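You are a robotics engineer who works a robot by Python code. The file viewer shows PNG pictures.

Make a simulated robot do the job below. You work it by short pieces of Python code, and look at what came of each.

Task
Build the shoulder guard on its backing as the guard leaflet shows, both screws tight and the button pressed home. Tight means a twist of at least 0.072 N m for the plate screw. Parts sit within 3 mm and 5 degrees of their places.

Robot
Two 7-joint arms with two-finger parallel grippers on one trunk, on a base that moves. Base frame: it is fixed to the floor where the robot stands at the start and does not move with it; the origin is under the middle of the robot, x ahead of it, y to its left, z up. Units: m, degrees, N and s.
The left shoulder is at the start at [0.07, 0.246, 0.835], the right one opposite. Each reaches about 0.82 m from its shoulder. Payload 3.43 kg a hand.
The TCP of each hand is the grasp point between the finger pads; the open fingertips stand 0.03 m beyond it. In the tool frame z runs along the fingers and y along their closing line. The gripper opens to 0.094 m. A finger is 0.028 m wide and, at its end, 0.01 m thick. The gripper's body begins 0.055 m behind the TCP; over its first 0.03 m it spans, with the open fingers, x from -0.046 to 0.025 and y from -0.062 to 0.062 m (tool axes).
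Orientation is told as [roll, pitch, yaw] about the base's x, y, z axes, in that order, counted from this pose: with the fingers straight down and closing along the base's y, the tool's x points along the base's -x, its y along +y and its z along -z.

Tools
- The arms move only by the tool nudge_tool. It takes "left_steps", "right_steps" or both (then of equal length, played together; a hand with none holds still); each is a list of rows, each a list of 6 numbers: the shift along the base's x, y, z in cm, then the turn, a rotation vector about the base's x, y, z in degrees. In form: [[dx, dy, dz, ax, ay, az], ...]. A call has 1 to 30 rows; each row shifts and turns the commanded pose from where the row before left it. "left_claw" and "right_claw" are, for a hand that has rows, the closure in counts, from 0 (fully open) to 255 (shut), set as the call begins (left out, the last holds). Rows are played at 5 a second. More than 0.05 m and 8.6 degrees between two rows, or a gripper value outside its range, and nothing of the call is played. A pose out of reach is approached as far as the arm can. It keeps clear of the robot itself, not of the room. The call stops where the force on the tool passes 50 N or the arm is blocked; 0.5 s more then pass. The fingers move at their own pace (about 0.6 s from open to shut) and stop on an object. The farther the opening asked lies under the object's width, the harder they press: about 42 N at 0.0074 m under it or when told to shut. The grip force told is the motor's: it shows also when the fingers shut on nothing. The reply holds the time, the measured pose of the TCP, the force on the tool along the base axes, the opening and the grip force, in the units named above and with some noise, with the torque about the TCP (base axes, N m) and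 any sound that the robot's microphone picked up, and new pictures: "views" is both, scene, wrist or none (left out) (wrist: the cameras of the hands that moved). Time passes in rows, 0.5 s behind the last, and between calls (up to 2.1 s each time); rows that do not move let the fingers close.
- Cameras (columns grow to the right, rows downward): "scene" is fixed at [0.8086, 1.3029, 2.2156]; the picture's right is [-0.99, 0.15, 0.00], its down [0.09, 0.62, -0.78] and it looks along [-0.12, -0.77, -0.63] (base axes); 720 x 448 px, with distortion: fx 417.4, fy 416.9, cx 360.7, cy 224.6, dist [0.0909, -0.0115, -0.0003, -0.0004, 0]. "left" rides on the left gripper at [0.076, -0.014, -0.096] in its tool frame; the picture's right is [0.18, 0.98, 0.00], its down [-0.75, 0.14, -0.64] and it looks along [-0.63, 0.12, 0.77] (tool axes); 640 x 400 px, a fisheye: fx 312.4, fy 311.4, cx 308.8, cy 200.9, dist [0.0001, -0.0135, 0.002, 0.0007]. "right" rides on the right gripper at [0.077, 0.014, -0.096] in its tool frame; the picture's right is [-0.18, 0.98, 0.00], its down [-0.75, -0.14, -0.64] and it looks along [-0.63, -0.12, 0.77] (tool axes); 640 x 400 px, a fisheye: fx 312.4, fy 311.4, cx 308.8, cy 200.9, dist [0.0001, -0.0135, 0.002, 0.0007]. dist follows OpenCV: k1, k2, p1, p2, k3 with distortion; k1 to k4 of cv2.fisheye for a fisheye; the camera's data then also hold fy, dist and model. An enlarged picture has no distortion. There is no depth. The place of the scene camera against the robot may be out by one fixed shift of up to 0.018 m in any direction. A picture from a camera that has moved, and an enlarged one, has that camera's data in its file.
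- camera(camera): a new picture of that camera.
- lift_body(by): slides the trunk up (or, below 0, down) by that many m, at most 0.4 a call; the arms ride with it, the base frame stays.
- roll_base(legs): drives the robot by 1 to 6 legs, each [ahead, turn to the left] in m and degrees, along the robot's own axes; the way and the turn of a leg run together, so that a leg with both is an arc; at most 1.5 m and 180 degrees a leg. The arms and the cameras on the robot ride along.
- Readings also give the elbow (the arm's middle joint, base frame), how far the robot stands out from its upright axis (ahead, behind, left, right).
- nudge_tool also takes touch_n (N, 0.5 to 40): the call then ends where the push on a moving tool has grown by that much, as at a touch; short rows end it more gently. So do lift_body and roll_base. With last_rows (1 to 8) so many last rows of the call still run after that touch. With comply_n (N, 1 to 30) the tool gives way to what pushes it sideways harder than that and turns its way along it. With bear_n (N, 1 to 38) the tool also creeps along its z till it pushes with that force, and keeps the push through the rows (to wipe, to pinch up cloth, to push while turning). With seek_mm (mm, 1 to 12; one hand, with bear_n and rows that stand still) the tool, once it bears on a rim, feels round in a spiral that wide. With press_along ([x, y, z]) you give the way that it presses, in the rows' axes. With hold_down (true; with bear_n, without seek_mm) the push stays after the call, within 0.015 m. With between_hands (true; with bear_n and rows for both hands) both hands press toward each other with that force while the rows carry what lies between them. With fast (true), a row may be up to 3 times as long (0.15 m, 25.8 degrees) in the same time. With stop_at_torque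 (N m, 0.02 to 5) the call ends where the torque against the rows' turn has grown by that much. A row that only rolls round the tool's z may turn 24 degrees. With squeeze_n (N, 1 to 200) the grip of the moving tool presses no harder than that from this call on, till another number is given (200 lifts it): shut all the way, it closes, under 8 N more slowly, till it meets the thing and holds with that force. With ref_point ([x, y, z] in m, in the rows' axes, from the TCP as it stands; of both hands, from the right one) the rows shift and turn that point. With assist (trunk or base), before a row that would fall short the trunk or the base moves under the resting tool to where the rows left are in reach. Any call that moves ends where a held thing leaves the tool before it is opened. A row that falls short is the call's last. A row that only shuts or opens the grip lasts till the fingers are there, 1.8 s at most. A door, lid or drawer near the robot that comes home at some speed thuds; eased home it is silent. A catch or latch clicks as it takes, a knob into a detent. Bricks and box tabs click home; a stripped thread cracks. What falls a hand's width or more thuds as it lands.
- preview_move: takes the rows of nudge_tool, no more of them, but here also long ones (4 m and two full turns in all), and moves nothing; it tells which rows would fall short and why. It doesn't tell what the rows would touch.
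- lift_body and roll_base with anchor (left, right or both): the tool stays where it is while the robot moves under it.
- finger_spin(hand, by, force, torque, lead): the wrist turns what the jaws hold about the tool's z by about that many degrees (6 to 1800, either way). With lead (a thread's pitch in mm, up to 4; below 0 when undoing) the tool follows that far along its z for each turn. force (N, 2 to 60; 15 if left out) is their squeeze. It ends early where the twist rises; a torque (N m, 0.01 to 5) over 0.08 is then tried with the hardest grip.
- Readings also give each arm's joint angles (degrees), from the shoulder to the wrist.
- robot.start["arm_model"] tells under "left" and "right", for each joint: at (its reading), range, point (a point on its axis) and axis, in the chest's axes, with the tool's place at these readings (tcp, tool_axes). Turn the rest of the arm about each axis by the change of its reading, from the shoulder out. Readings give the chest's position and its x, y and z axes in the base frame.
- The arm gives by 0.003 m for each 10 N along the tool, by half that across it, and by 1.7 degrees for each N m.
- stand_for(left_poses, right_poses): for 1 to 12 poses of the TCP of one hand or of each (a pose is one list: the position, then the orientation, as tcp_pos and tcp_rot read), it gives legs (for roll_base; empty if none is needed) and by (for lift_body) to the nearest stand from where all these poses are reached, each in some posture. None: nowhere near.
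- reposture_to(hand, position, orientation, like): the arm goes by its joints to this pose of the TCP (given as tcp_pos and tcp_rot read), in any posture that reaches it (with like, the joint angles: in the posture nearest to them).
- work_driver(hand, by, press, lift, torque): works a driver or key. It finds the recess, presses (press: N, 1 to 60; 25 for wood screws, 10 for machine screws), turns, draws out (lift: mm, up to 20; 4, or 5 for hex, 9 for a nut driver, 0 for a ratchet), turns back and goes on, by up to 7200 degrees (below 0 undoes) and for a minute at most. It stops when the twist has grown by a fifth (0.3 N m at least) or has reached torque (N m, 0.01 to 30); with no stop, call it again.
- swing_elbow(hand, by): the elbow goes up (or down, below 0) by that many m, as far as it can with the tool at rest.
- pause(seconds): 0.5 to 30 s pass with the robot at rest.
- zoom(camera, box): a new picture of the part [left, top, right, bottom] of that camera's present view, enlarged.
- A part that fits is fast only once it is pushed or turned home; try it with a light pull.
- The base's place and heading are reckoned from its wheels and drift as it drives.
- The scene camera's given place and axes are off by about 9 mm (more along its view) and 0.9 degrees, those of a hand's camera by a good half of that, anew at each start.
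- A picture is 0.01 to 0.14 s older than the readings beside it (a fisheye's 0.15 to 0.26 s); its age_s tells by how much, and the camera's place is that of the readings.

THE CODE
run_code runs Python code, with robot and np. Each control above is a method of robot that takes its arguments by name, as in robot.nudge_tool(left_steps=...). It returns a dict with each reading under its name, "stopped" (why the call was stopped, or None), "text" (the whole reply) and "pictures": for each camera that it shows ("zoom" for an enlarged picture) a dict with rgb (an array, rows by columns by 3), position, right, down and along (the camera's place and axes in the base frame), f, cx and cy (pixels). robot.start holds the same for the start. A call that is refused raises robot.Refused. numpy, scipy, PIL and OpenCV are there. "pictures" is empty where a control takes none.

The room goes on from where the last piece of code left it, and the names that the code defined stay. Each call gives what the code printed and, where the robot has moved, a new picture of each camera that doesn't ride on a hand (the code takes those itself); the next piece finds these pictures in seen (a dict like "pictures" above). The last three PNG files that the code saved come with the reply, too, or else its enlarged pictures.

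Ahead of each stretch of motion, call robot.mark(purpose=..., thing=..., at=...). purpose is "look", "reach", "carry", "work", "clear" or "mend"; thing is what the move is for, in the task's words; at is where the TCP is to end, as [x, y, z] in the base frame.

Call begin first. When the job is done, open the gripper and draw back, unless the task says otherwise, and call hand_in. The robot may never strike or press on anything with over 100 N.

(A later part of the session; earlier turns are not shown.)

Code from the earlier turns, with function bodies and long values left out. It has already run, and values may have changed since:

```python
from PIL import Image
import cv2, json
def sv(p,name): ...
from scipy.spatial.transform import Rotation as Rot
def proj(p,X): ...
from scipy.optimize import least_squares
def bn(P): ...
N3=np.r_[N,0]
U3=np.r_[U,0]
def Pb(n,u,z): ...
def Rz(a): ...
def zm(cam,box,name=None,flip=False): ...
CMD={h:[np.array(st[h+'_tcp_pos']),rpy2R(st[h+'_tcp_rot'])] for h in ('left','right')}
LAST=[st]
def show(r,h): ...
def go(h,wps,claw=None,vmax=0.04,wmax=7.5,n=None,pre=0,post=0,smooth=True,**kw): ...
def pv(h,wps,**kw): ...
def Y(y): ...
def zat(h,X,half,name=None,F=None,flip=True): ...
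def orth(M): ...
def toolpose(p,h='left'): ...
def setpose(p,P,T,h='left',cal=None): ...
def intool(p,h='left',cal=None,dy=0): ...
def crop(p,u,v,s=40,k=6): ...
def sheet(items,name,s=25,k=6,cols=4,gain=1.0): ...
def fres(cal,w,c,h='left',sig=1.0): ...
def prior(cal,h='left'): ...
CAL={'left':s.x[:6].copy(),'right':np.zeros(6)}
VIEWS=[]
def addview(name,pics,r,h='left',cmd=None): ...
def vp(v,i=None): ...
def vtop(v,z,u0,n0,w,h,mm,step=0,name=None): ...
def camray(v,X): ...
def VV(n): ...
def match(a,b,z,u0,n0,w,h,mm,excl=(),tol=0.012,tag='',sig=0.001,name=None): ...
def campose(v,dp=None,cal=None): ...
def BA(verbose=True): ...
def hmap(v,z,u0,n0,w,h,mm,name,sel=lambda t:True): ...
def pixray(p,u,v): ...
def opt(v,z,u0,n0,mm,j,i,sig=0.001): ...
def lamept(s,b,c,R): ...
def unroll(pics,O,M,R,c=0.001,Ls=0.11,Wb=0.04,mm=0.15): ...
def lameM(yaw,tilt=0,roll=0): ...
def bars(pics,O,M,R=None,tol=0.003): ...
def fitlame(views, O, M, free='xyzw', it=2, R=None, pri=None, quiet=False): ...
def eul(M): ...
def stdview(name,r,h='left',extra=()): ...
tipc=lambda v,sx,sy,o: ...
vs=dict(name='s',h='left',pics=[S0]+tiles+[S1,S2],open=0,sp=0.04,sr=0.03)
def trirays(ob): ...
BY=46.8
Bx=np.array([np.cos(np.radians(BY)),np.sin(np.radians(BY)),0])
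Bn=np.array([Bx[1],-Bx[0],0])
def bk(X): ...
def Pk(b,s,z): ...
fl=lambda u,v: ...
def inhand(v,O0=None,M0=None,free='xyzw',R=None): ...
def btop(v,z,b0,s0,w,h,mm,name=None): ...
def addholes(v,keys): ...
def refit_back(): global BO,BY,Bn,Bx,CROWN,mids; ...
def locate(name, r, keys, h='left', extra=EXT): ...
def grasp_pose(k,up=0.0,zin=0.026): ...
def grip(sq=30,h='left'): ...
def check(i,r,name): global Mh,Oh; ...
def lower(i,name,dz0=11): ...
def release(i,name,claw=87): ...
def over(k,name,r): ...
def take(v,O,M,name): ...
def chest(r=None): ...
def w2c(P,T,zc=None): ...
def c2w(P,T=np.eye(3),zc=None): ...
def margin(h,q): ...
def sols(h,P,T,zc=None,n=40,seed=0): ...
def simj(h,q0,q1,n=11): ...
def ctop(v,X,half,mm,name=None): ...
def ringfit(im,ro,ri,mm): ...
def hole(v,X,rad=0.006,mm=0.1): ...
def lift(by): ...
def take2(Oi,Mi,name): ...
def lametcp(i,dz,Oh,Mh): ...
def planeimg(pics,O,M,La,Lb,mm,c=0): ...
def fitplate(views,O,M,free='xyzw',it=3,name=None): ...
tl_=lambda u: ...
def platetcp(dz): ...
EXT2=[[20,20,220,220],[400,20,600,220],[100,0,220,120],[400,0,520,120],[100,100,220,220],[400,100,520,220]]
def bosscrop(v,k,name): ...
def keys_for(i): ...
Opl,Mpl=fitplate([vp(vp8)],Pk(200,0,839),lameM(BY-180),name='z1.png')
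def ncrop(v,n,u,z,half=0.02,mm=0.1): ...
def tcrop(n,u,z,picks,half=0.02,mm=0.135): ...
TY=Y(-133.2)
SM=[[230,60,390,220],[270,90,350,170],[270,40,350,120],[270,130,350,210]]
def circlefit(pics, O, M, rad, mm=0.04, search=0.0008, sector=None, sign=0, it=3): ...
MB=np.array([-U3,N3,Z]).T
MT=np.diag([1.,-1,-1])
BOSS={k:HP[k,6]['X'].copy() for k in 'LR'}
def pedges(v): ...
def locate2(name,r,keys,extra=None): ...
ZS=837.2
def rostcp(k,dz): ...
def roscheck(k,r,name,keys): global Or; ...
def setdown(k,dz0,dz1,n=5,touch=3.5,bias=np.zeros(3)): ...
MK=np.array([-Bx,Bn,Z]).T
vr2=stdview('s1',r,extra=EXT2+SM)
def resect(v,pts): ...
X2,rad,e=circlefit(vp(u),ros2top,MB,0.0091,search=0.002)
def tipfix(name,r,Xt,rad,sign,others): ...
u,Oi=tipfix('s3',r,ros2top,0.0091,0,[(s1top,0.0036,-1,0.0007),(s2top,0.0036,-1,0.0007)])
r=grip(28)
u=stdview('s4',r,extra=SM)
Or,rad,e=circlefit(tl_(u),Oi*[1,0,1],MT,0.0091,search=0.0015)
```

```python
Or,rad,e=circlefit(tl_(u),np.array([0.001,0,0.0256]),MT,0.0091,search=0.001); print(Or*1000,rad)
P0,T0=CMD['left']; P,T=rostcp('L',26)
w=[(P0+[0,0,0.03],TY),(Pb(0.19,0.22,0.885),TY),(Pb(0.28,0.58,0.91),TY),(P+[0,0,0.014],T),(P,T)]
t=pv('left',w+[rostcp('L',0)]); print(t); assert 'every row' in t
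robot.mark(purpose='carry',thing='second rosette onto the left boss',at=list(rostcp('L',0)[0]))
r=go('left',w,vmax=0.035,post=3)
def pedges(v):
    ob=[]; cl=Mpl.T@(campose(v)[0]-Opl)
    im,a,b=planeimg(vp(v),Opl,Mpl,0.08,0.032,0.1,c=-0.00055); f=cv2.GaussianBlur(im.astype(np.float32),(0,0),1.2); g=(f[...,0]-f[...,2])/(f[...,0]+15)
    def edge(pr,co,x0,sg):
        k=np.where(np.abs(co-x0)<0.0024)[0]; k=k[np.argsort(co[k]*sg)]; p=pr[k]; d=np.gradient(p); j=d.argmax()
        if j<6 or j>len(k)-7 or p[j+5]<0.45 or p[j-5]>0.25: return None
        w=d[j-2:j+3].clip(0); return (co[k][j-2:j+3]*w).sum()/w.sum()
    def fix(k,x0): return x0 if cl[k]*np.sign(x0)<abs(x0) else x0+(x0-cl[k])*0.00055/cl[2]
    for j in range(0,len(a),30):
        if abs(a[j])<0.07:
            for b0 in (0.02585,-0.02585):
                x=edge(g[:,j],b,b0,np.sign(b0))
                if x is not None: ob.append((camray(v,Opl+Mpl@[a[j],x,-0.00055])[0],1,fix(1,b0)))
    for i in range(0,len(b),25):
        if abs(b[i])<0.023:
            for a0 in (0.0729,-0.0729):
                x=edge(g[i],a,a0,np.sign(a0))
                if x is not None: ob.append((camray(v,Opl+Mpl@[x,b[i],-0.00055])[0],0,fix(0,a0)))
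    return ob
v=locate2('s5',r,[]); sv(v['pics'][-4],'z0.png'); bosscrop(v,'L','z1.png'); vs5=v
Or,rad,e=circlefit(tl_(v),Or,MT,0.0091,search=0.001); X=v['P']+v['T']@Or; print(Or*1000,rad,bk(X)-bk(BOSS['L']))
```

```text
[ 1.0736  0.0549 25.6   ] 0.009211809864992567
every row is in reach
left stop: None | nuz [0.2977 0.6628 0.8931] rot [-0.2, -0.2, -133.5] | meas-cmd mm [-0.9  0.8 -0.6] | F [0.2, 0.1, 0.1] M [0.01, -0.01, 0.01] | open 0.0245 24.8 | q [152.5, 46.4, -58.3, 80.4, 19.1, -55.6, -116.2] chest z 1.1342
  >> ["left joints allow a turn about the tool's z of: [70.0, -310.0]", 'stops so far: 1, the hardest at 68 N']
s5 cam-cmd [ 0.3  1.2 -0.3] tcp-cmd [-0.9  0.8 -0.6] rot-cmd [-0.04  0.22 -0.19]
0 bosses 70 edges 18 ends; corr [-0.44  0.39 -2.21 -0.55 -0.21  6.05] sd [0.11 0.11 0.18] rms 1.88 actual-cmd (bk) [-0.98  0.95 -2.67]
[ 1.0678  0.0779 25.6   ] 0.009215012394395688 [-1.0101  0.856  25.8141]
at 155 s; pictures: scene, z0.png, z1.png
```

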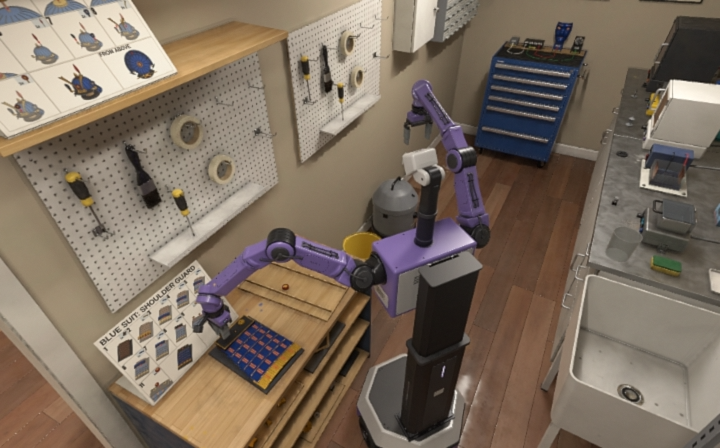

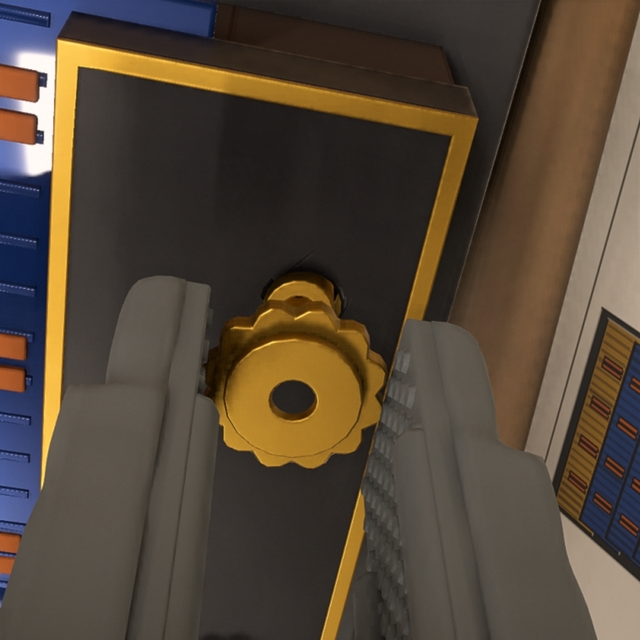

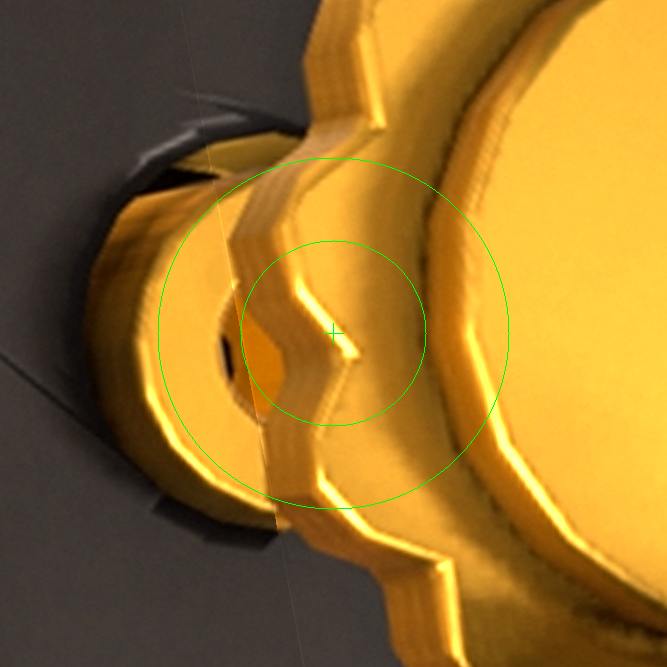

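```python
Xb,rad,e=circlefit(vp(v),BOSS['L']+Bx*0.0005-Bn*0.0005,MK,0.0053,search=0.0005,sector=lambda t:125<t<250,mm=0.03); print(bk(Xb)-bk(BOSS['L']),rad,e)
# rotate the model about the boss, so that the hand's own turn stays as read
dy=Rot.from_matrix(v['T']@v['Tm'].T).as_rotvec()[2]; Rc=Rot.from_rotvec([0,0,-dy]).as_matrix()
Xb=BOSS['L']+Bx*0.0005-Bn*0.0005 if abs(rad-0.0053)>0.0003 else Xb
Opl=BOSS['L']+Rc@(Opl-Xb); Mpl=Rc@Mpl; print(bk(Opl),eul(Mpl)-[BY-180,0,0])
CMD['left']=[BOSS['L']+Rc@(v['P']-Xb),Rc@v['T']]
r=go('left',[rostcp('L',5.0)],vmax=0.012,post=4)
v,X=roscheck('L',r,'s6',[]); sv(v['pics'][-4],'z0.png')
```

```text
[-0.2782  0.7477  0.    ] 0.00510767050369225 0.0103393595058043
[200.3809  -0.6584 837.7493] [-0.2548  0.      0.    ]
left stop: None | nuz [0.2972 0.6613 0.8739] rot [-0.2, -0.2, -133.5] | meas-cmd mm [-1.3 -0.7  1.2] | F [-0.4, 0.1, 0.0] M [0.0, 0.04, 0.02] | open 0.0245 25.1 | q [150.7, 48.4, -56.6, 80.0, 18.1, -53.3, -116.7] chest z 1.1342
  >> ["left joints allow a turn about the tool's z of: [70.0, -310.0]", 'stops so far: 1, the hardest at 68 N']
s6 cam-cmd [-1.  -0.4  0.8] tcp-cmd [-1.3 -0.7  1.2] rot-cmd [-0.08  0.27 -0.19]
0 bosses 56 edges 18 ends; corr [ 0.1  -0.23 -1.57 -0.99 -0.29 -0.2 ] sd [0.08 0.08 0.17] rms 1.55 actual-cmd (bk) [-0.85 -0.8  -0.59]
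in hand [ 1.0691  0.0726 25.6   ] 9.22 | off boss [-0.89 -0.92] underside over plate 4.41
at 157 s; pictures: scene, z0.png
```

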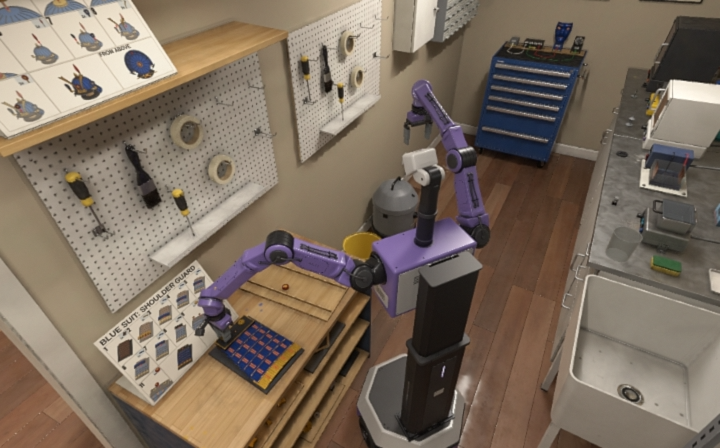

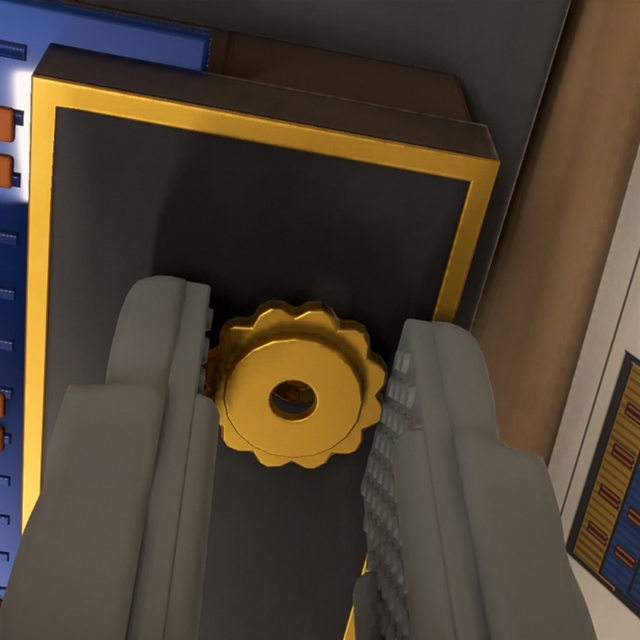

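```python
P,T=rostcp('L',3.4)
r=go('left',[(P-Bx*0.00015,CMD['left'][1])],n=1,smooth=False,post=4)
v,X=roscheck('L',r,'s7',[]); sv(v['pics'][-4],'z0.png')
```

```text
left stop: None | nuz [0.2977 0.6616 0.8739] rot [-0.2, -0.2, -133.5] | meas-cmd mm [-0.8 -0.3  2.8] | F [-0.4, -0.3, 0.7] M [0.0, 0.02, -0.02] | open 0.0245 24.9 | q [150.6, 48.6, -56.5, 79.6, 18.1, -53.4, -116.6] chest z 1.1342
  >> ["left joints allow a turn about the tool's z of: [70.0, -310.0]", 'stops so far: 1, the hardest at 68 N']
s7 cam-cmd [0.4 0.4 1.9] tcp-cmd [-0.8 -0.3  2.8] rot-cmd [ 0.07 -0.02  0.  ]
0 bosses 62 edges 18 ends; corr [ 0.16 -0.27 -1.69 -0.9  -0.22 -0.14] sd [0.08 0.08 0.16] rms 1.53 actual-cmd (bk) [ 0.1  -0.04  0.66]
in hand [ 1.0622  0.0774 25.6   ] 9.22 | off boss [ 0.08 -0.31] underside over plate 4.05
at 158 s; pictures: scene, z0.png
```

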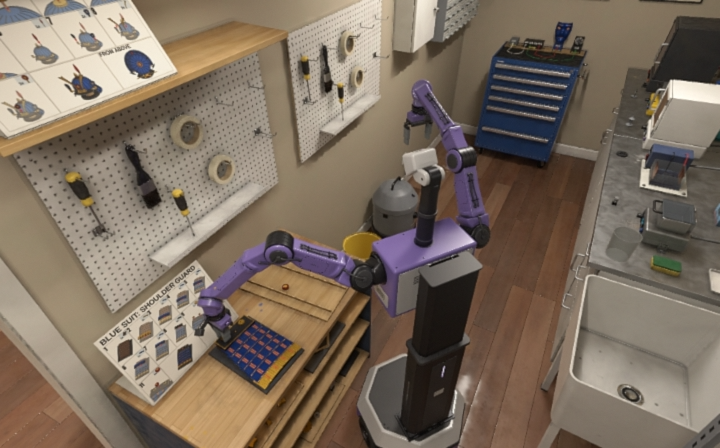

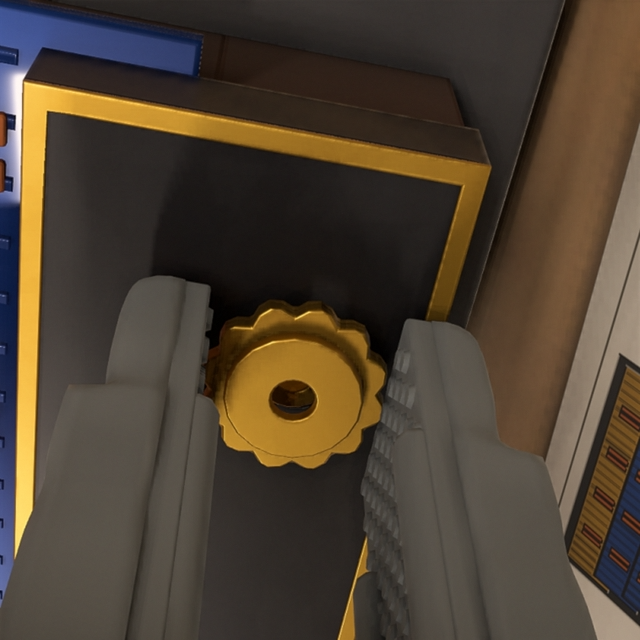

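```python
rows=[[0,0,-0.085,0,0,0]]*4+[[0.]*6]*3
r=robot.nudge_tool(left_steps=rows,touch_n=3.5); LAST.append(r); CMD['left']=list(rostcp('L',0.7)); show(r,'left')
v,X=roscheck('L',r,'s8',[]); sv(v['pics'][-4],'z0.png')
```

```text
left stop: None | nuz [0.299  0.6632 0.8703] rot [-0.2, -0.2, -133.5] | meas-cmd mm [0.5 1.1 1.9] | F [0.8, 0.4, 1.2] M [-0.02, 0.0, -0.03] | open 0.0245 24.8 | q [150.2, 49.2, -56.1, 79.1, 18.0, -53.4, -116.6] chest z 1.1342
  >> ["left joints allow a turn about the tool's z of: [70.0, -310.0]", 'stops so far: 1, the hardest at 68 N']
s8 cam-cmd [1.  1.2 1.7] tcp-cmd [0.5 1.1 1.9] rot-cmd [-0.03  0.28 -0.21]
0 bosses 59 edges 18 ends; corr [-0.15 -0.34 -1.3  -0.97 -0.12 -0.27] sd [0.08 0.08 0.16] rms 1.13 actual-cmd (bk) [0.73 0.89 0.48]
in hand [ 1.06   0.072 25.6  ] 9.22 | off boss [0.66 0.77] underside over plate 1.18
at 159 s; pictures: scene, z0.png
```

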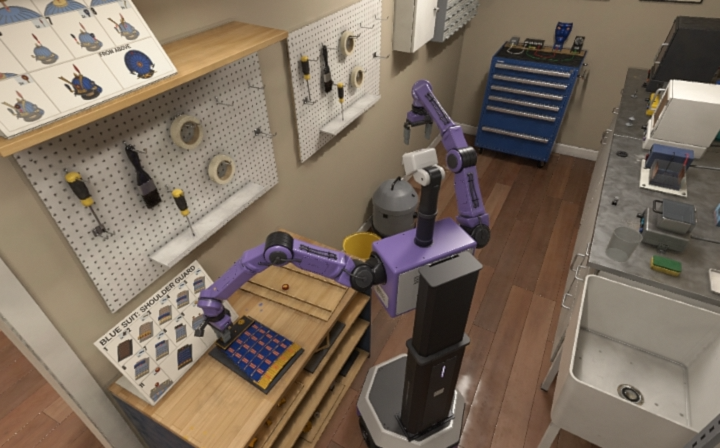

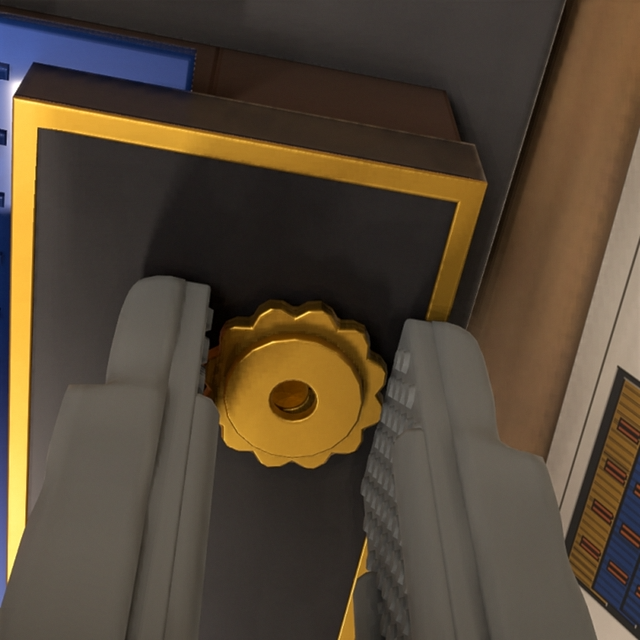

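```python
d=(-Bn*0.6-Bx*0.7)/10
rows=[[float(d[0]),float(d[1]),-0.06,0,0,0]]+[[0.]*6]*4
r=robot.nudge_tool(left_steps=rows); LAST.append(r); CMD['left']=list(rostcp('L',0.6)); show(r,'left')
v,X=roscheck('L',r,'s9',[])
assert r['left_wrist_force'][2]<2 and bk(X)[2]-4.9-ZS>0.25
robot.mark(purpose='clear',thing='second rosette',at=list(CMD['left'][0]))
r=robot.nudge_tool(left_steps=[[0.]*6]*2,left_claw=175); LAST.append(r); show(r,'left')
v=locate2('s10',r,[]); XL,rad,e=circlefit(vp(v),Pk(210,42.9,ZS+4.9),MK,0.0091,search=0.0012); print('rosette',bk(XL),rad,e); sv(v['pics'][-4],'z0.png')
zm('scene',[205,305,265,350],'z1.png');
```

```text
left stop: None | nuz [0.2985 0.663  0.8703] rot [-0.1, -0.2, -133.5] | meas-cmd mm [0.  0.9 2. ] | F [1.2, -1.0, 2.9] M [-0.03, 0.01, 0.0] | open 0.0245 24.4 | q [150.3, 49.1, -56.2, 79.3, 18.0, -53.1, -116.7] chest z 1.1342
  >> ["left joints allow a turn about the tool's z of: [70.0, -310.0]", 'stops so far: 1, the hardest at 68 N']
s9 cam-cmd [ 0.5 -0.1  2.4] tcp-cmd [0.  0.9 2. ] rot-cmd [-0.06  0.18 -0.19]
0 bosses 59 edges 18 ends; corr [ 0.14  0.04 -1.65 -0.81 -0.4   0.1 ] sd [0.08 0.08 0.16] rms 1.53 actual-cmd (bk) [0.3  0.57 0.53]
in hand [ 1.0662  0.0724 25.6   ] 9.22 | off boss [0.28 0.5 ] underside over plate 1.13
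Traceback (most recent call last):
  File "code107", line 6, in <module>
    assert r['left_wrist_force'][2]<2 and bk(X)[2]-4.9-ZS>0.25
           ^^^^^^^^^^^^^^^^^^^^^^^^^^^^^^^^^^^^^^^^^^^^^^^^^^^
AssertionError
at 160 s; pictures: scene, 1203_zoom.png, 1204_zoom.png, 1205_zoom.png
```

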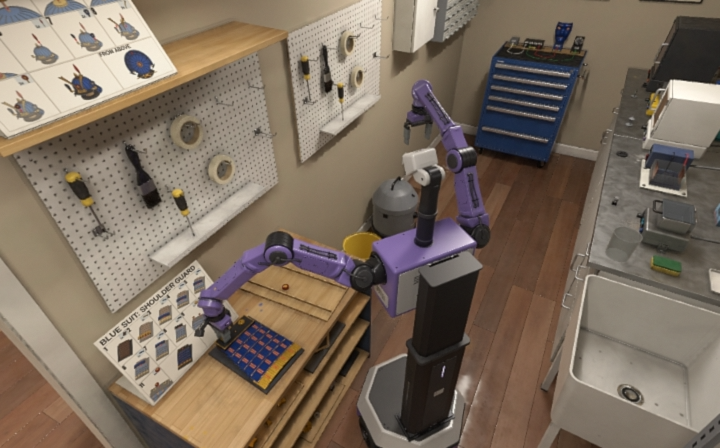

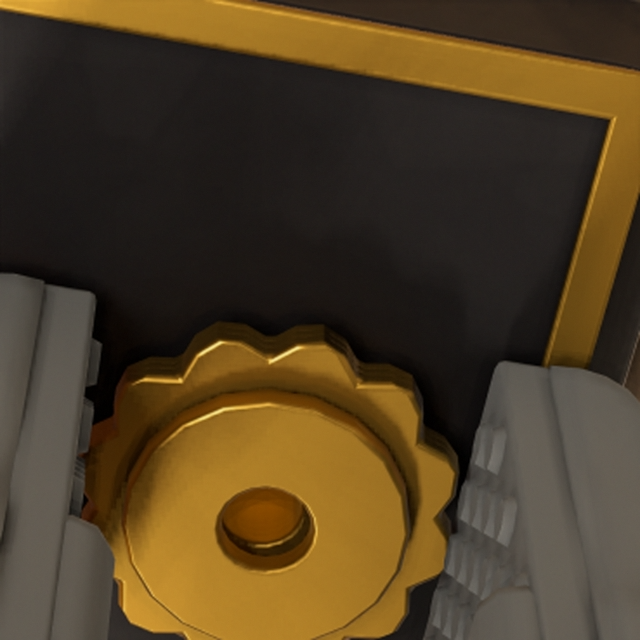

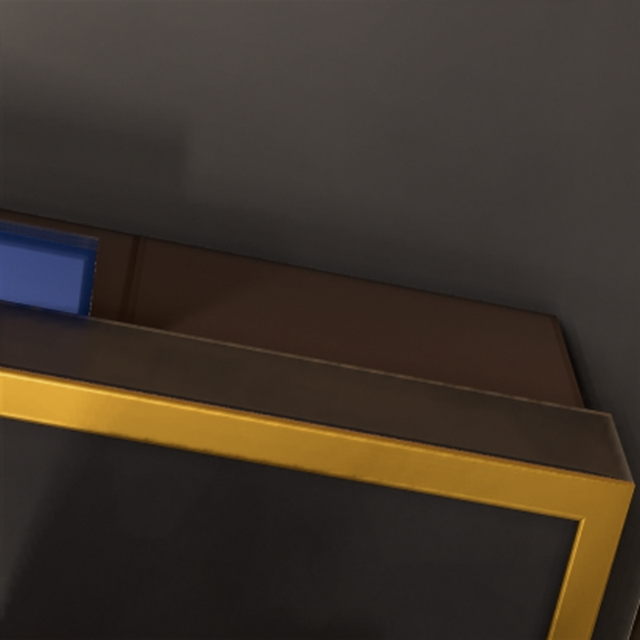

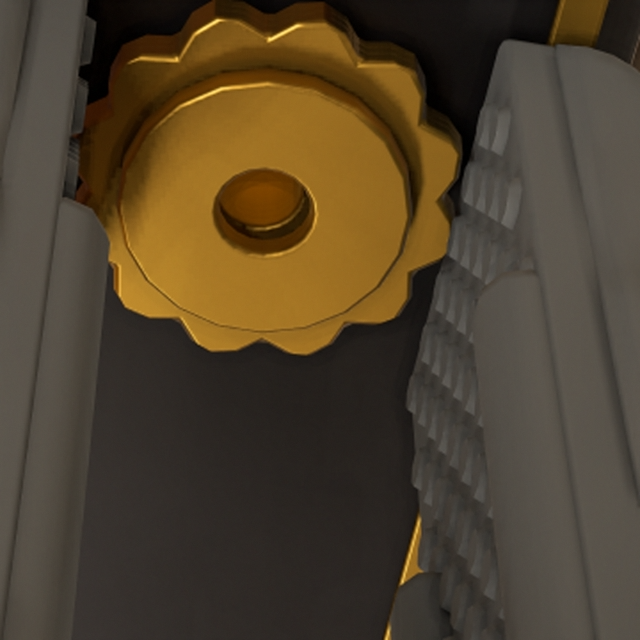

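```python
r=robot.nudge_tool(left_steps=[[0,0,0.1,0,0,0],[0.]*6,[0.]*6]); LAST.append(r); show(r,'left')
robot.mark(purpose='clear',thing='second rosette',at=list(CMD['left'][0]))
r=robot.nudge_tool(left_steps=[[0,0,0.05,0,0,0],[0.]*6],left_claw=175); LAST.append(r); show(r,'left')
v=locate2('s10',r,[]); XL,rad,e=circlefit(vp(v),Pk(210,42.9,ZS+4.9),MK,0.0091,search=0.0012); print('rosette',bk(XL),rad,e); sv(v['pics'][-4],'z0.png')
zm('scene',[205,305,265,350],'z1.png');
```

```text
left stop: None | nuz [0.298  0.6615 0.8704] rot [-0.2, -0.2, -133.5] | meas-cmd mm [-0.8 -1.1  1.6] | F [0.1, -0.2, 0.7] M [0.04, -0.01, -0.01] | open 0.0245 24.8 | q [150.3, 49.0, -56.1, 79.6, 17.9, -53.1, -116.6] chest z 1.1341
  >> ["left joints allow a turn about the tool's z of: [70.0, -310.0]", 'stops so far: 1, the hardest at 68 N']
left stop: None | nuz [0.2989 0.6626 0.8711] rot [-0.2, -0.2, -133.5] | meas-cmd mm [0.1 0.  2.3] | F [-0.2, 1.0, 0.9] M [-0.01, 0.01, -0.01] | open 0.0294 0.2 | q [150.3, 48.9, -56.1, 79.5, 18.0, -53.2, -116.5] chest z 1.1342
  >> ["left joints allow a turn about the tool's z of: [70.0, -310.0]", 'stops so far: 1, the hardest at 68 N']
s10 cam-cmd [ 0.9 -0.5  0.8] tcp-cmd [0.1 0.  2.3] rot-cmd [ 0.02  0.15 -0.04]
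0 bosses 59 edges 18 ends; corr [-1.07 -0.47 -1.4  -0.52 -0.58  0.95] sd [0.08 0.08 0.18] rms 1.78 actual-cmd (bk) [ 0.02 -1.26  0.13]
rosette [209.9017  42.9105 842.1   ] 0.009106645972913071 0.03316561044619439
at 162 s; pictures: scene, z0.png, z1.png
```

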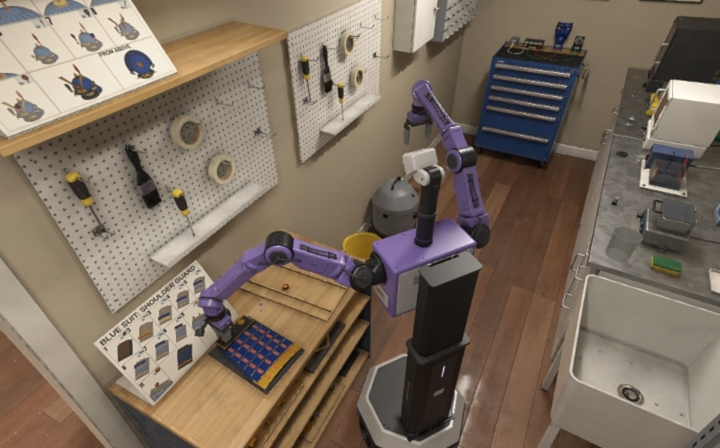

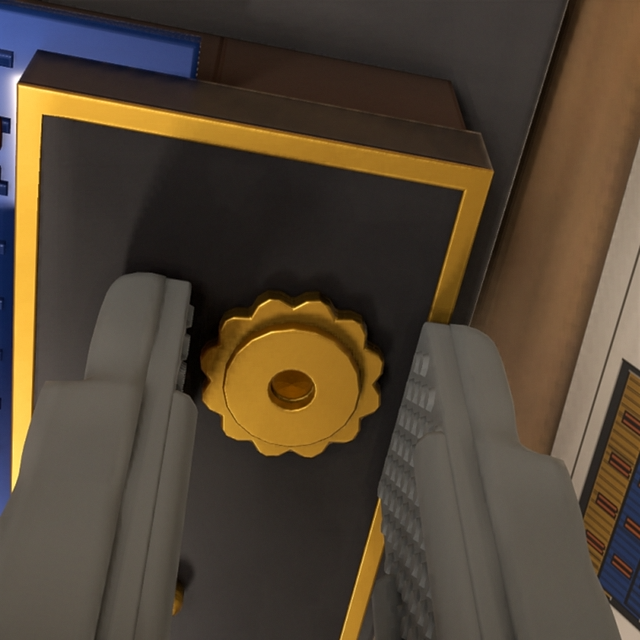

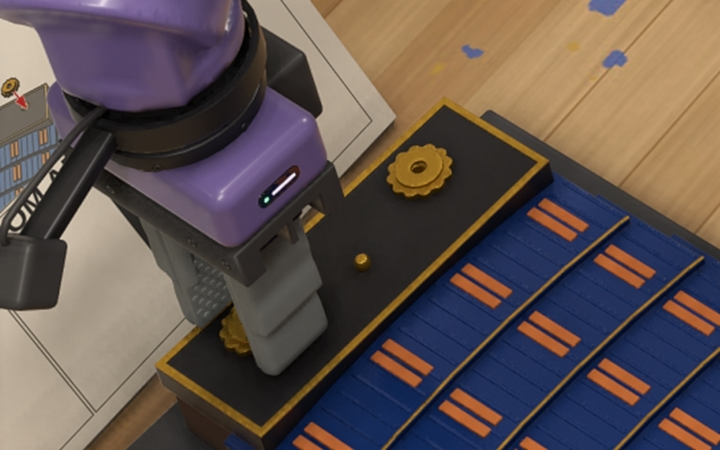

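```python
P0,T0=CMD['left']
robot.mark(purpose='reach',thing='first screw',at=list(s1top+[0,0,0.0263]))
w1=[(P0+[0,0,0.022],TY),(Pb(0.285,0.58,0.902),TY)]
w2=[(Pb(0.25,0.17,0.875),TY),(s1top+[0,0,0.056],TY),(s1top+[0,0,0.036],TY)]
t=pv('left',w1+w2+[(s1top+[0,0,0.026],TY)]); print(t); assert 'every row' in t
r=go('left',w1,vmax=0.035)
vq=stdview('q0',r,extra=EXT2+SM); VIEWS.pop()
r=go('left',w2,vmax=0.038,claw=206,post=4)
u=stdview('q1',r,extra=SM+EXT2); VIEWS.pop(); u['pics']+=[zat('left',s2top,0.015)]; sv(u['pics'][7],'z0.png')
Image.fromarray(np.hstack([ncrop(u,*bn(X),half=0.012,mm=0.06) for X in (s2top,s1top)])).save('z1.png'); sv(u['pics'][0],'left.png')
```

```text
every row is in reach
left stop: None | nuz [0.2838 0.5803 0.9047] rot [-0.1, 0.5, -133.0] | meas-cmd mm [-1.2  0.3  2.7] | F [-0.9, 0.6, -0.2] M [0.01, 0.01, -0.01] | open 0.0294 0.1 | q [152.7, 34.7, -53.5, 95.9, 17.7, -47.8, -111.0] chest z 1.1342
  >> ["left joints allow a turn about the tool's z of: [80.0, -310.0]", 'stops so far: 1, the hardest at 68 N']
q0 cam-cmd [-0.8 -0.1  1. ] tcp-cmd [-1.2  0.3  2.7] rot-cmd [ 0.39 -0.2   0.23]
left stop: None | nuz [0.2465 0.1333 0.8409] rot [-0.1, 0.4, -133.0] | meas-cmd mm [-1.5  2.9  0. ] | F [0.4, 0.3, 0.1] M [0.01, 0.01, -0.02] | open 0.0181 0.1 | q [126.4, -8.6, -11.0, 92.5, 34.1, -43.3, -66.1] chest z 1.1342
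  >> ["left joints allow a turn about the tool's z of: [170.0, -90.0]", 'stops so far: 1, the hardest at 68 N']
q1 cam-cmd [-1.2  1.4 -2. ] tcp-cmd [-1.5  2.9  0. ] rot-cmd [ 0.39 -0.21  0.2 ]
at 168 s; pictures: scene, z0.png, z1.png, left.png
```

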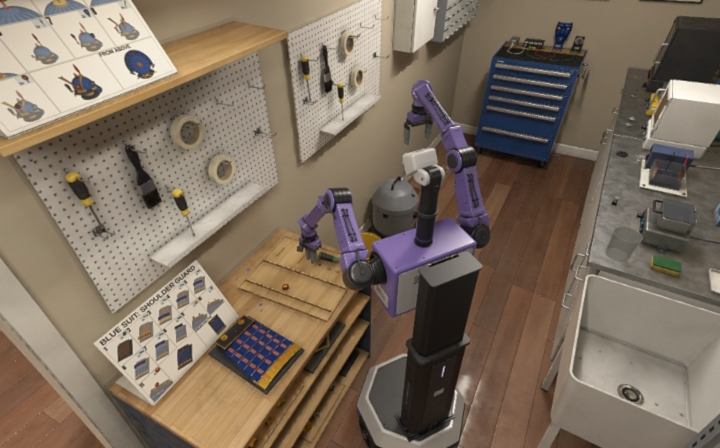

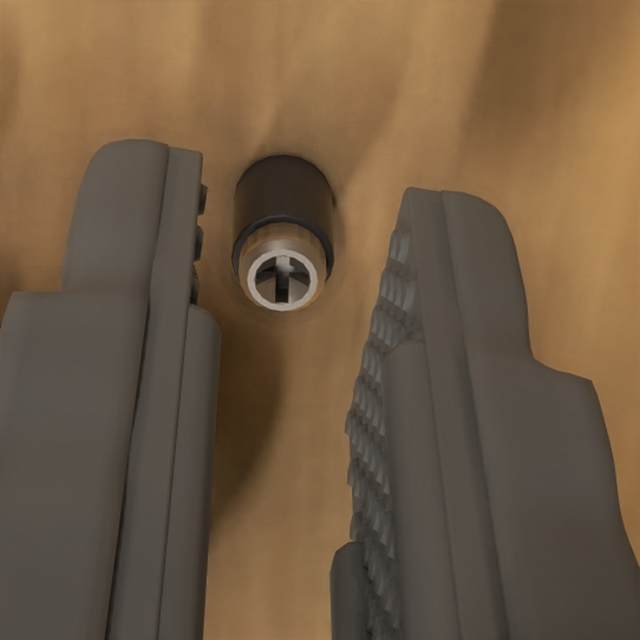

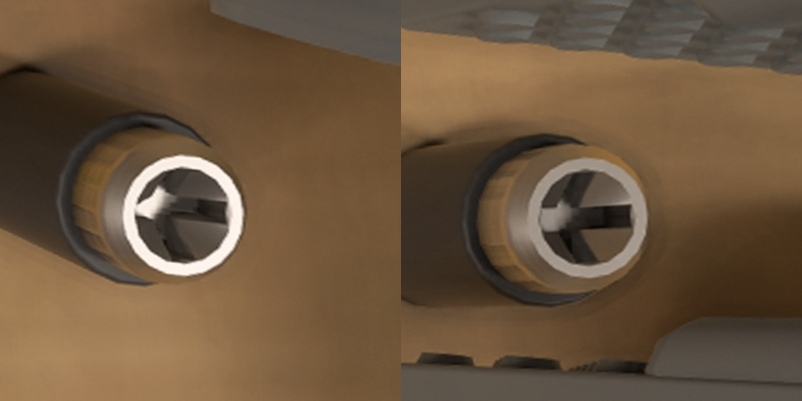

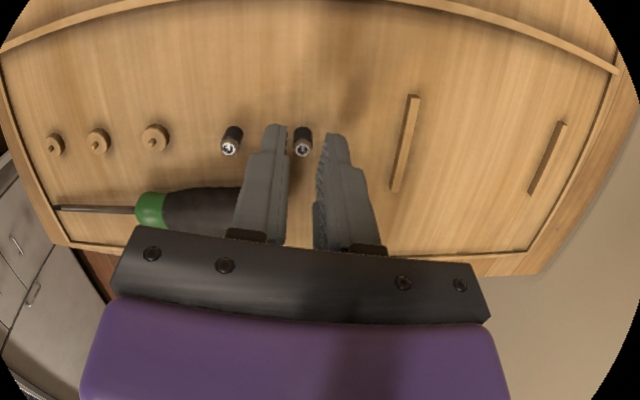

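```python
def tipfix2(u,Xt,others):
    X2,rr,e=circlefit(vp(u),Xt,MB,0.0036,search=0.0015,sign=-1); X2,rr,e=circlefit(vp(u),X2,MB,0.0036,search=0.0005,sign=-1); u['P']=u['Pm']+(Xt-X2)
    resect(u,[(Xt,0.0036,-1,0.0005)]+others); Oi=u['T'].T@(Xt-u['P']); print('in tool',Oi*1000); CMD['left']=[u['P'].copy(),u['T'].copy()]; return Oi
u['P']=u['Pm']+N3*0.001-U3*0.0008
X2,rr,e=circlefit(vp(u),s1top,MB,0.0036,search=0.0005,sign=-1); u['P']=u['P']+(s1top-X2)
resect(u,[(s1top,0.0036,-1,0.0005),(s2top,0.0036,-1,0.0005)]); print('in tool',u['T'].T@(s1top-u['P'])*1000); CMD['left']=[u['P'].copy(),u['T'].copy()]
r=go('left',[(s1top+[0,0,0.0266],TY)],n=3,smooth=False,post=4)
def headview(name,r,Xt,others):
    u=stdview(name,r,extra=SM+[[270,130,330,190]]); VIEWS.pop(); u['pics']+=[zat('left',o,0.015) for o in others]
    im=ncrop(u,*bn(Xt),half=0.008,mm=0.08); x,y,c=ringfit(im,3.62,2.9,0.08); X2=Xt+N3*(100-y)*0.00008+U3*(100-x)*0.00008; u['P']=u['Pm']+(Xt-X2)
    resect(u,[(X,0.0036,-1,0.0005) for X in [Xt]+others]); Oi=u['T'].T@(Xt-u['P']); print('in tool',Oi*1000,c); CMD['left']=[u['P'].copy(),u['T'].copy()]
    sv(u['pics'][11],'z0.png'); return u,Oi
u,Oi=headview('q2',r,s1top,[s2top])
```

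```text
[-0.0011 -0.0007  0.    ] 3.6 0.011
[0.1365 0.2003 0.    ] 3.6 0.01
corr [ 0.41 -1.15  0.41  0.    0.19  0.52] sd [0.28 0.27 0.58] res [-0.3  0.3 -0.1  0.4 -0.4 -0.1  0.4 -1.2  0.4  0.   0.1  0.3]
in tool [-1.7099  0.5287 35.38  ]
left stop: None | nuz [0.2473 0.1315 0.8331] rot [0.2, 0.0, -133.0] | meas-cmd mm [-0.7  1.2  1.6] | F [0.7, 0.3, -0.5] M [-0.03, 0.0, -0.03] | open 0.0181 0.0 | q [125.3, -8.2, -10.7, 91.9, 34.0, -42.0, -66.7] chest z 1.1342
  >> ["left joints allow a turn about the tool's z of: [170.0, -100.0]", 'stops so far: 1, the hardest at 68 N']
q2 cam-cmd [-0.6  0.5  1.4] tcp-cmd [-0.7  1.2  1.6] rot-cmd [-0.13 -0.09  0.23]
[0.0583 0.0003 0.    ] 3.62 0.012
[-0.1765  0.149   0.    ] 3.63 0.004
corr [ 0.87 -1.21 -0.48 -0.05  0.02  0.44] sd [0.28 0.26 0.55] res [-0.4  0.1  0.1  0.5  0.  -0.3  0.9 -1.2 -0.5 -0.   0.   0.2]
in tool [-0.4277 -0.8116 27.631 ] 0.5798474
at 169 s; pictures: scene, z0.png
```

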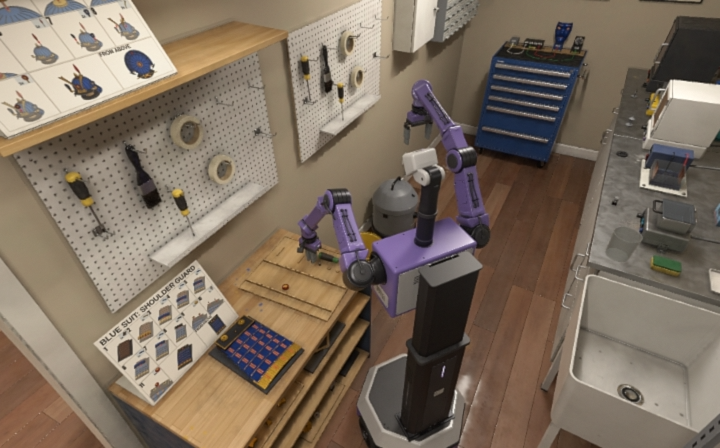

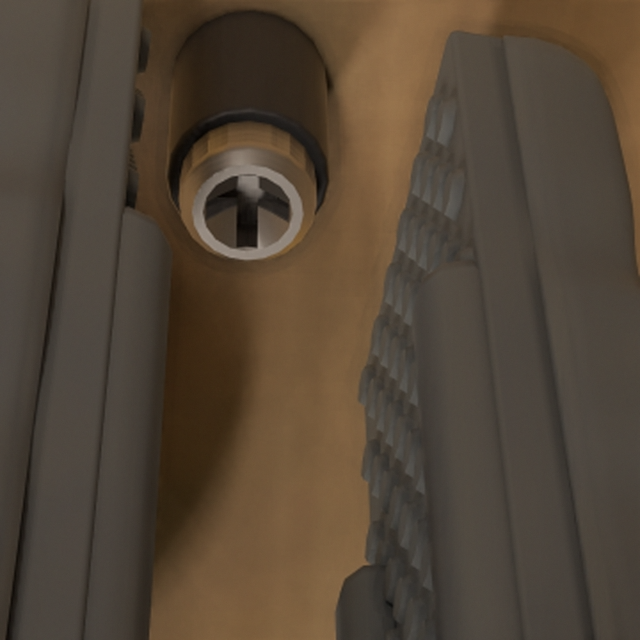

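```python
r=go('left',[(u['P']+u['T']@[-0.0003,-0.0007,0.0014],u['T'])],n=1,smooth=False,post=4)
u,Oi=headview('q3',r,s1top,[s2top])
assert 0.0256<Oi[2]<0.0269 and abs(Oi[1])<0.0008
r=grip(25)
u=stdview('q4',r,extra=SM+[[270,130,330,190]]); VIEWS.pop(); sv(u['pics'][11],'z1.png')
Os,rad,e=circlefit(tl_(u),Oi*[1,0,1],MT,0.0036,search=0.0006,sign=-1); print(Os*1000,rad,e)
```

```text
left stop: None | nuz [0.2466 0.1301 0.8311] rot [0.2, 0.0, -133.0] | meas-cmd mm [-1.4 -0.4 -0. ] | F [-0.7, 0.1, -0.3] M [-0.02, -0.03, 0.0] | open 0.0181 0.0 | q [125.1, -8.3, -10.6, 91.9, 34.0, -41.8, -66.6] chest z 1.1342
  >> ["left joints allow a turn about the tool's z of: [170.0, -90.0]", 'stops so far: 1, the hardest at 68 N']
q3 cam-cmd [-1.1 -0.7  0. ] tcp-cmd [-1.4 -0.4 -0. ] rot-cmd [-0.02 -0.03 -0.03]
[ 0.0444 -0.023   0.    ] 3.61 0.005
[0.0252 0.1732 0.    ] 3.61 0.005
corr [ 0.88 -0.62 -0.1   0.08  0.13  0.45] sd [0.28 0.26 0.55] res [-0.4  0.4 -0.1  0.4 -0.3 -0.1  0.9 -0.6 -0.1  0.   0.1  0.2]
in tool [ 0.3803 -0.0128 26.1232] 0.58699346
left stop: None | nuz [0.2478 0.1295 0.8329] rot [0.2, 0.0, -133.0] | meas-cmd mm [-0.1 -0.5  1.9] | F [1.0, 0.2, 0.1] M [0.02, 0.01, 0.02] | open 0.0076 32.4 | q [125.2, -8.3, -10.6, 91.9, 33.9, -41.9, -66.5] chest z 1.1342
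  >> ["left joints allow a turn about the tool's z of: [170.0, -90.0]", 'stops so far: 1, the hardest at 68 N']
q4 cam-cmd [-0.6 -0.5 -0.1] tcp-cmd [-0.1 -0.5  1.9] rot-cmd [ 0.02  0.01 -0.03]
[ 0.5083 -0.1531 26.1232] 0.00372530321631473 0.057675376955648866
at 171 s; pictures: scene, z0.png, z1.png
```

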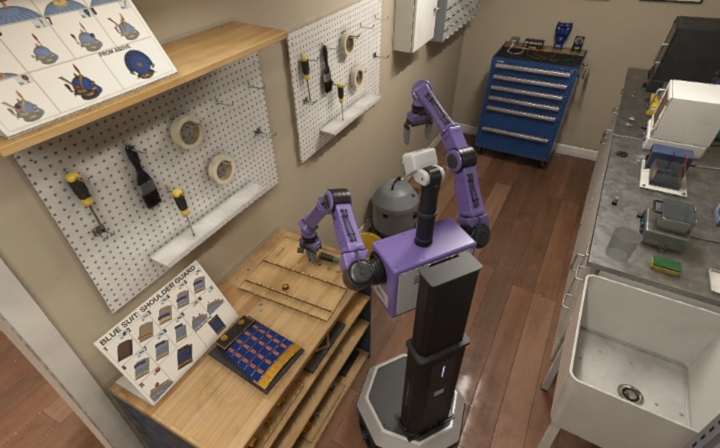

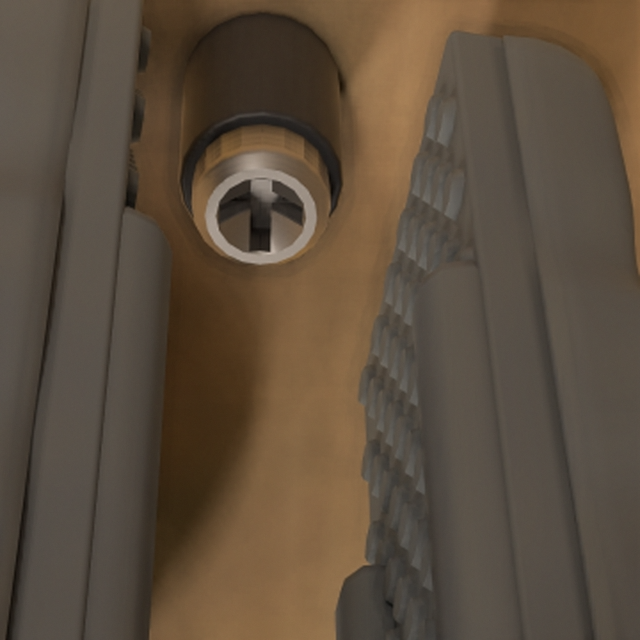

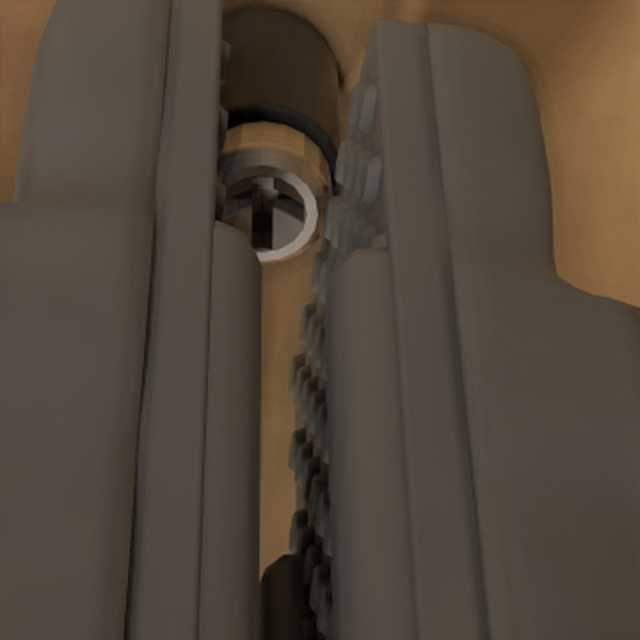

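```python
P0,T0=CMD['left']
robot.mark(purpose='carry',thing='first screw into the right rosette',at=list(BOSS['R']+[0,0,0.036]))
r=go('left',[(P0+[0,0,0.026],T0)],vmax=0.007,touch_n=6)
u=stdview('q5',r,extra=SM+[[275,115,330,170]]); VIEWS.pop(); sv(u['pics'][11],'z0.png')
pr=zat('right',u['P']+[0,0,-0.035],0.03,'z1.png'); zat('scene',u['P']+[0,0,-0.035],0.04,'z2.png',F=vp(vs,0));
```

```text
left stop: None | nuz [0.2479 0.1301 0.8577] rot [0.1, 0.0, -133.0] | meas-cmd mm [0.  0.1 0.7] | F [-0.5, -0.7, 0.0] M [-0.03, -0.03, -0.01] | open 0.0076 32.6 | q [129.1, -8.4, -10.7, 93.4, 33.7, -44.7, -65.2] chest z 1.1342
  >> ["left joints allow a turn about the tool's z of: [170.0, -80.0]", 'stops so far: 1, the hardest at 68 N']
q5 cam-cmd [0.7 0.7 0.5] tcp-cmd [0.  0.1 0.7] rot-cmd [ 0.02  0.06 -0.02]
at 173 s; pictures: scene, z0.png, z1.png, z2.png
```

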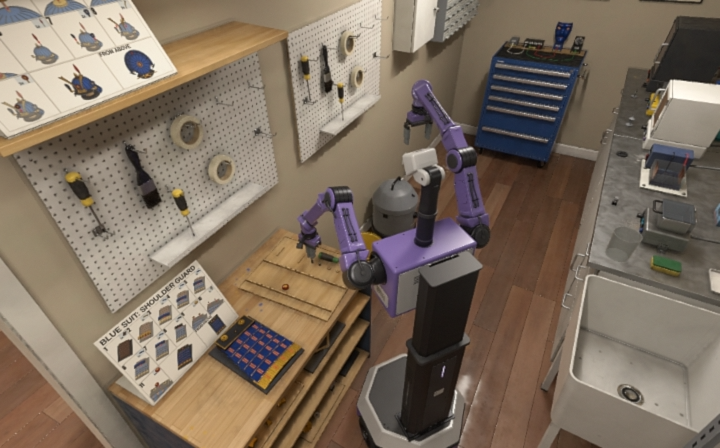

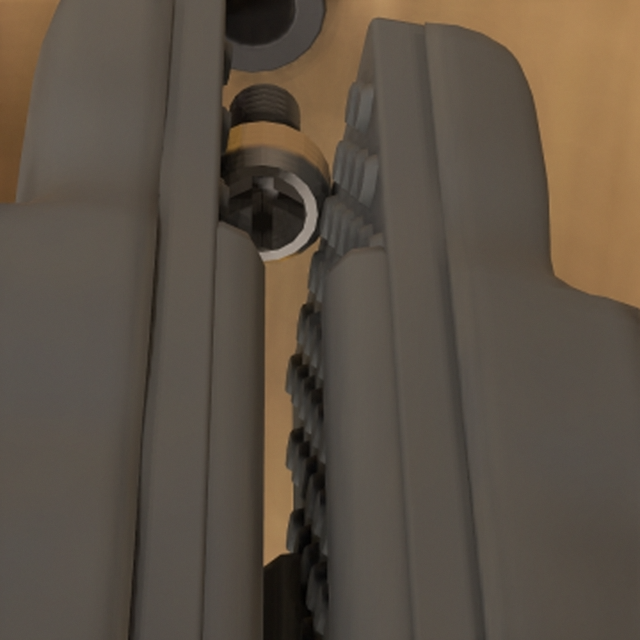

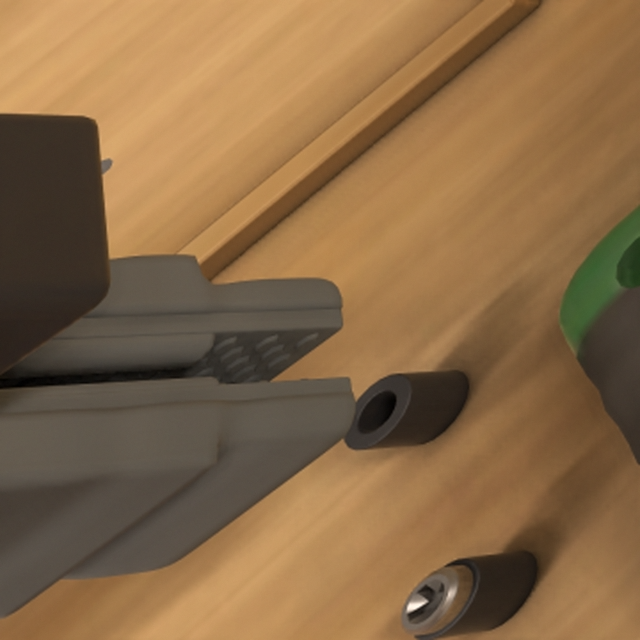

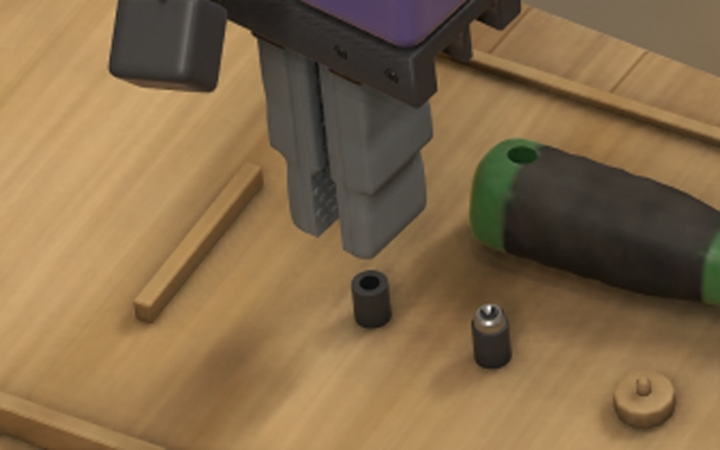

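```python
pz=intool(u['pics'][11],'left',CAL['left'])
Os,rad,e=circlefit([pz],Os,MT,0.0036,search=0.0004,sign=-1,sector=lambda t:150<t<345); print(Os*1000,rad,e)
def drawscrew(p,Os,L,name,tipx=0):
    im=cv2.resize(np.clip(p['rgb']*1.5,0,255).astype(np.uint8),None,fx=2,fy=2,interpolation=cv2.INTER_CUBIC); t=np.linspace(0,2*np.pi,60)
    for rr,dz,dx in ((3.6,0,0),(4.35,4.5,0),(2.45,4.5+L,tipx)):
        for uv in proj(p,Os+np.c_[rr*np.cos(t)+dx,rr*np.sin(t),dz+0*t]/1000): cv2.circle(im,(int(uv[0]*2+0.5),int(uv[1]*2+0.5)),1,(0,255,0),-1)
    Image.fromarray(im[50:650,300:900]).save(name)
drawscrew(pz,Os,10,'z0.png'); print(proj(pz,[Os+[0.00245,0,0.0045+L/1000] for L in (8,9,10,11,12)]))
```

```text
[ 0.5179 -0.0116 26.1232] 0.0036083331043108573 0.011409418632721356
[[268.3224  85.5641]
 [268.3619  78.3932]
 [268.401   71.2891]
 [268.4398  64.2511]
 [268.4783  57.278 ]]
at 173 s; pictures: z0.png
```

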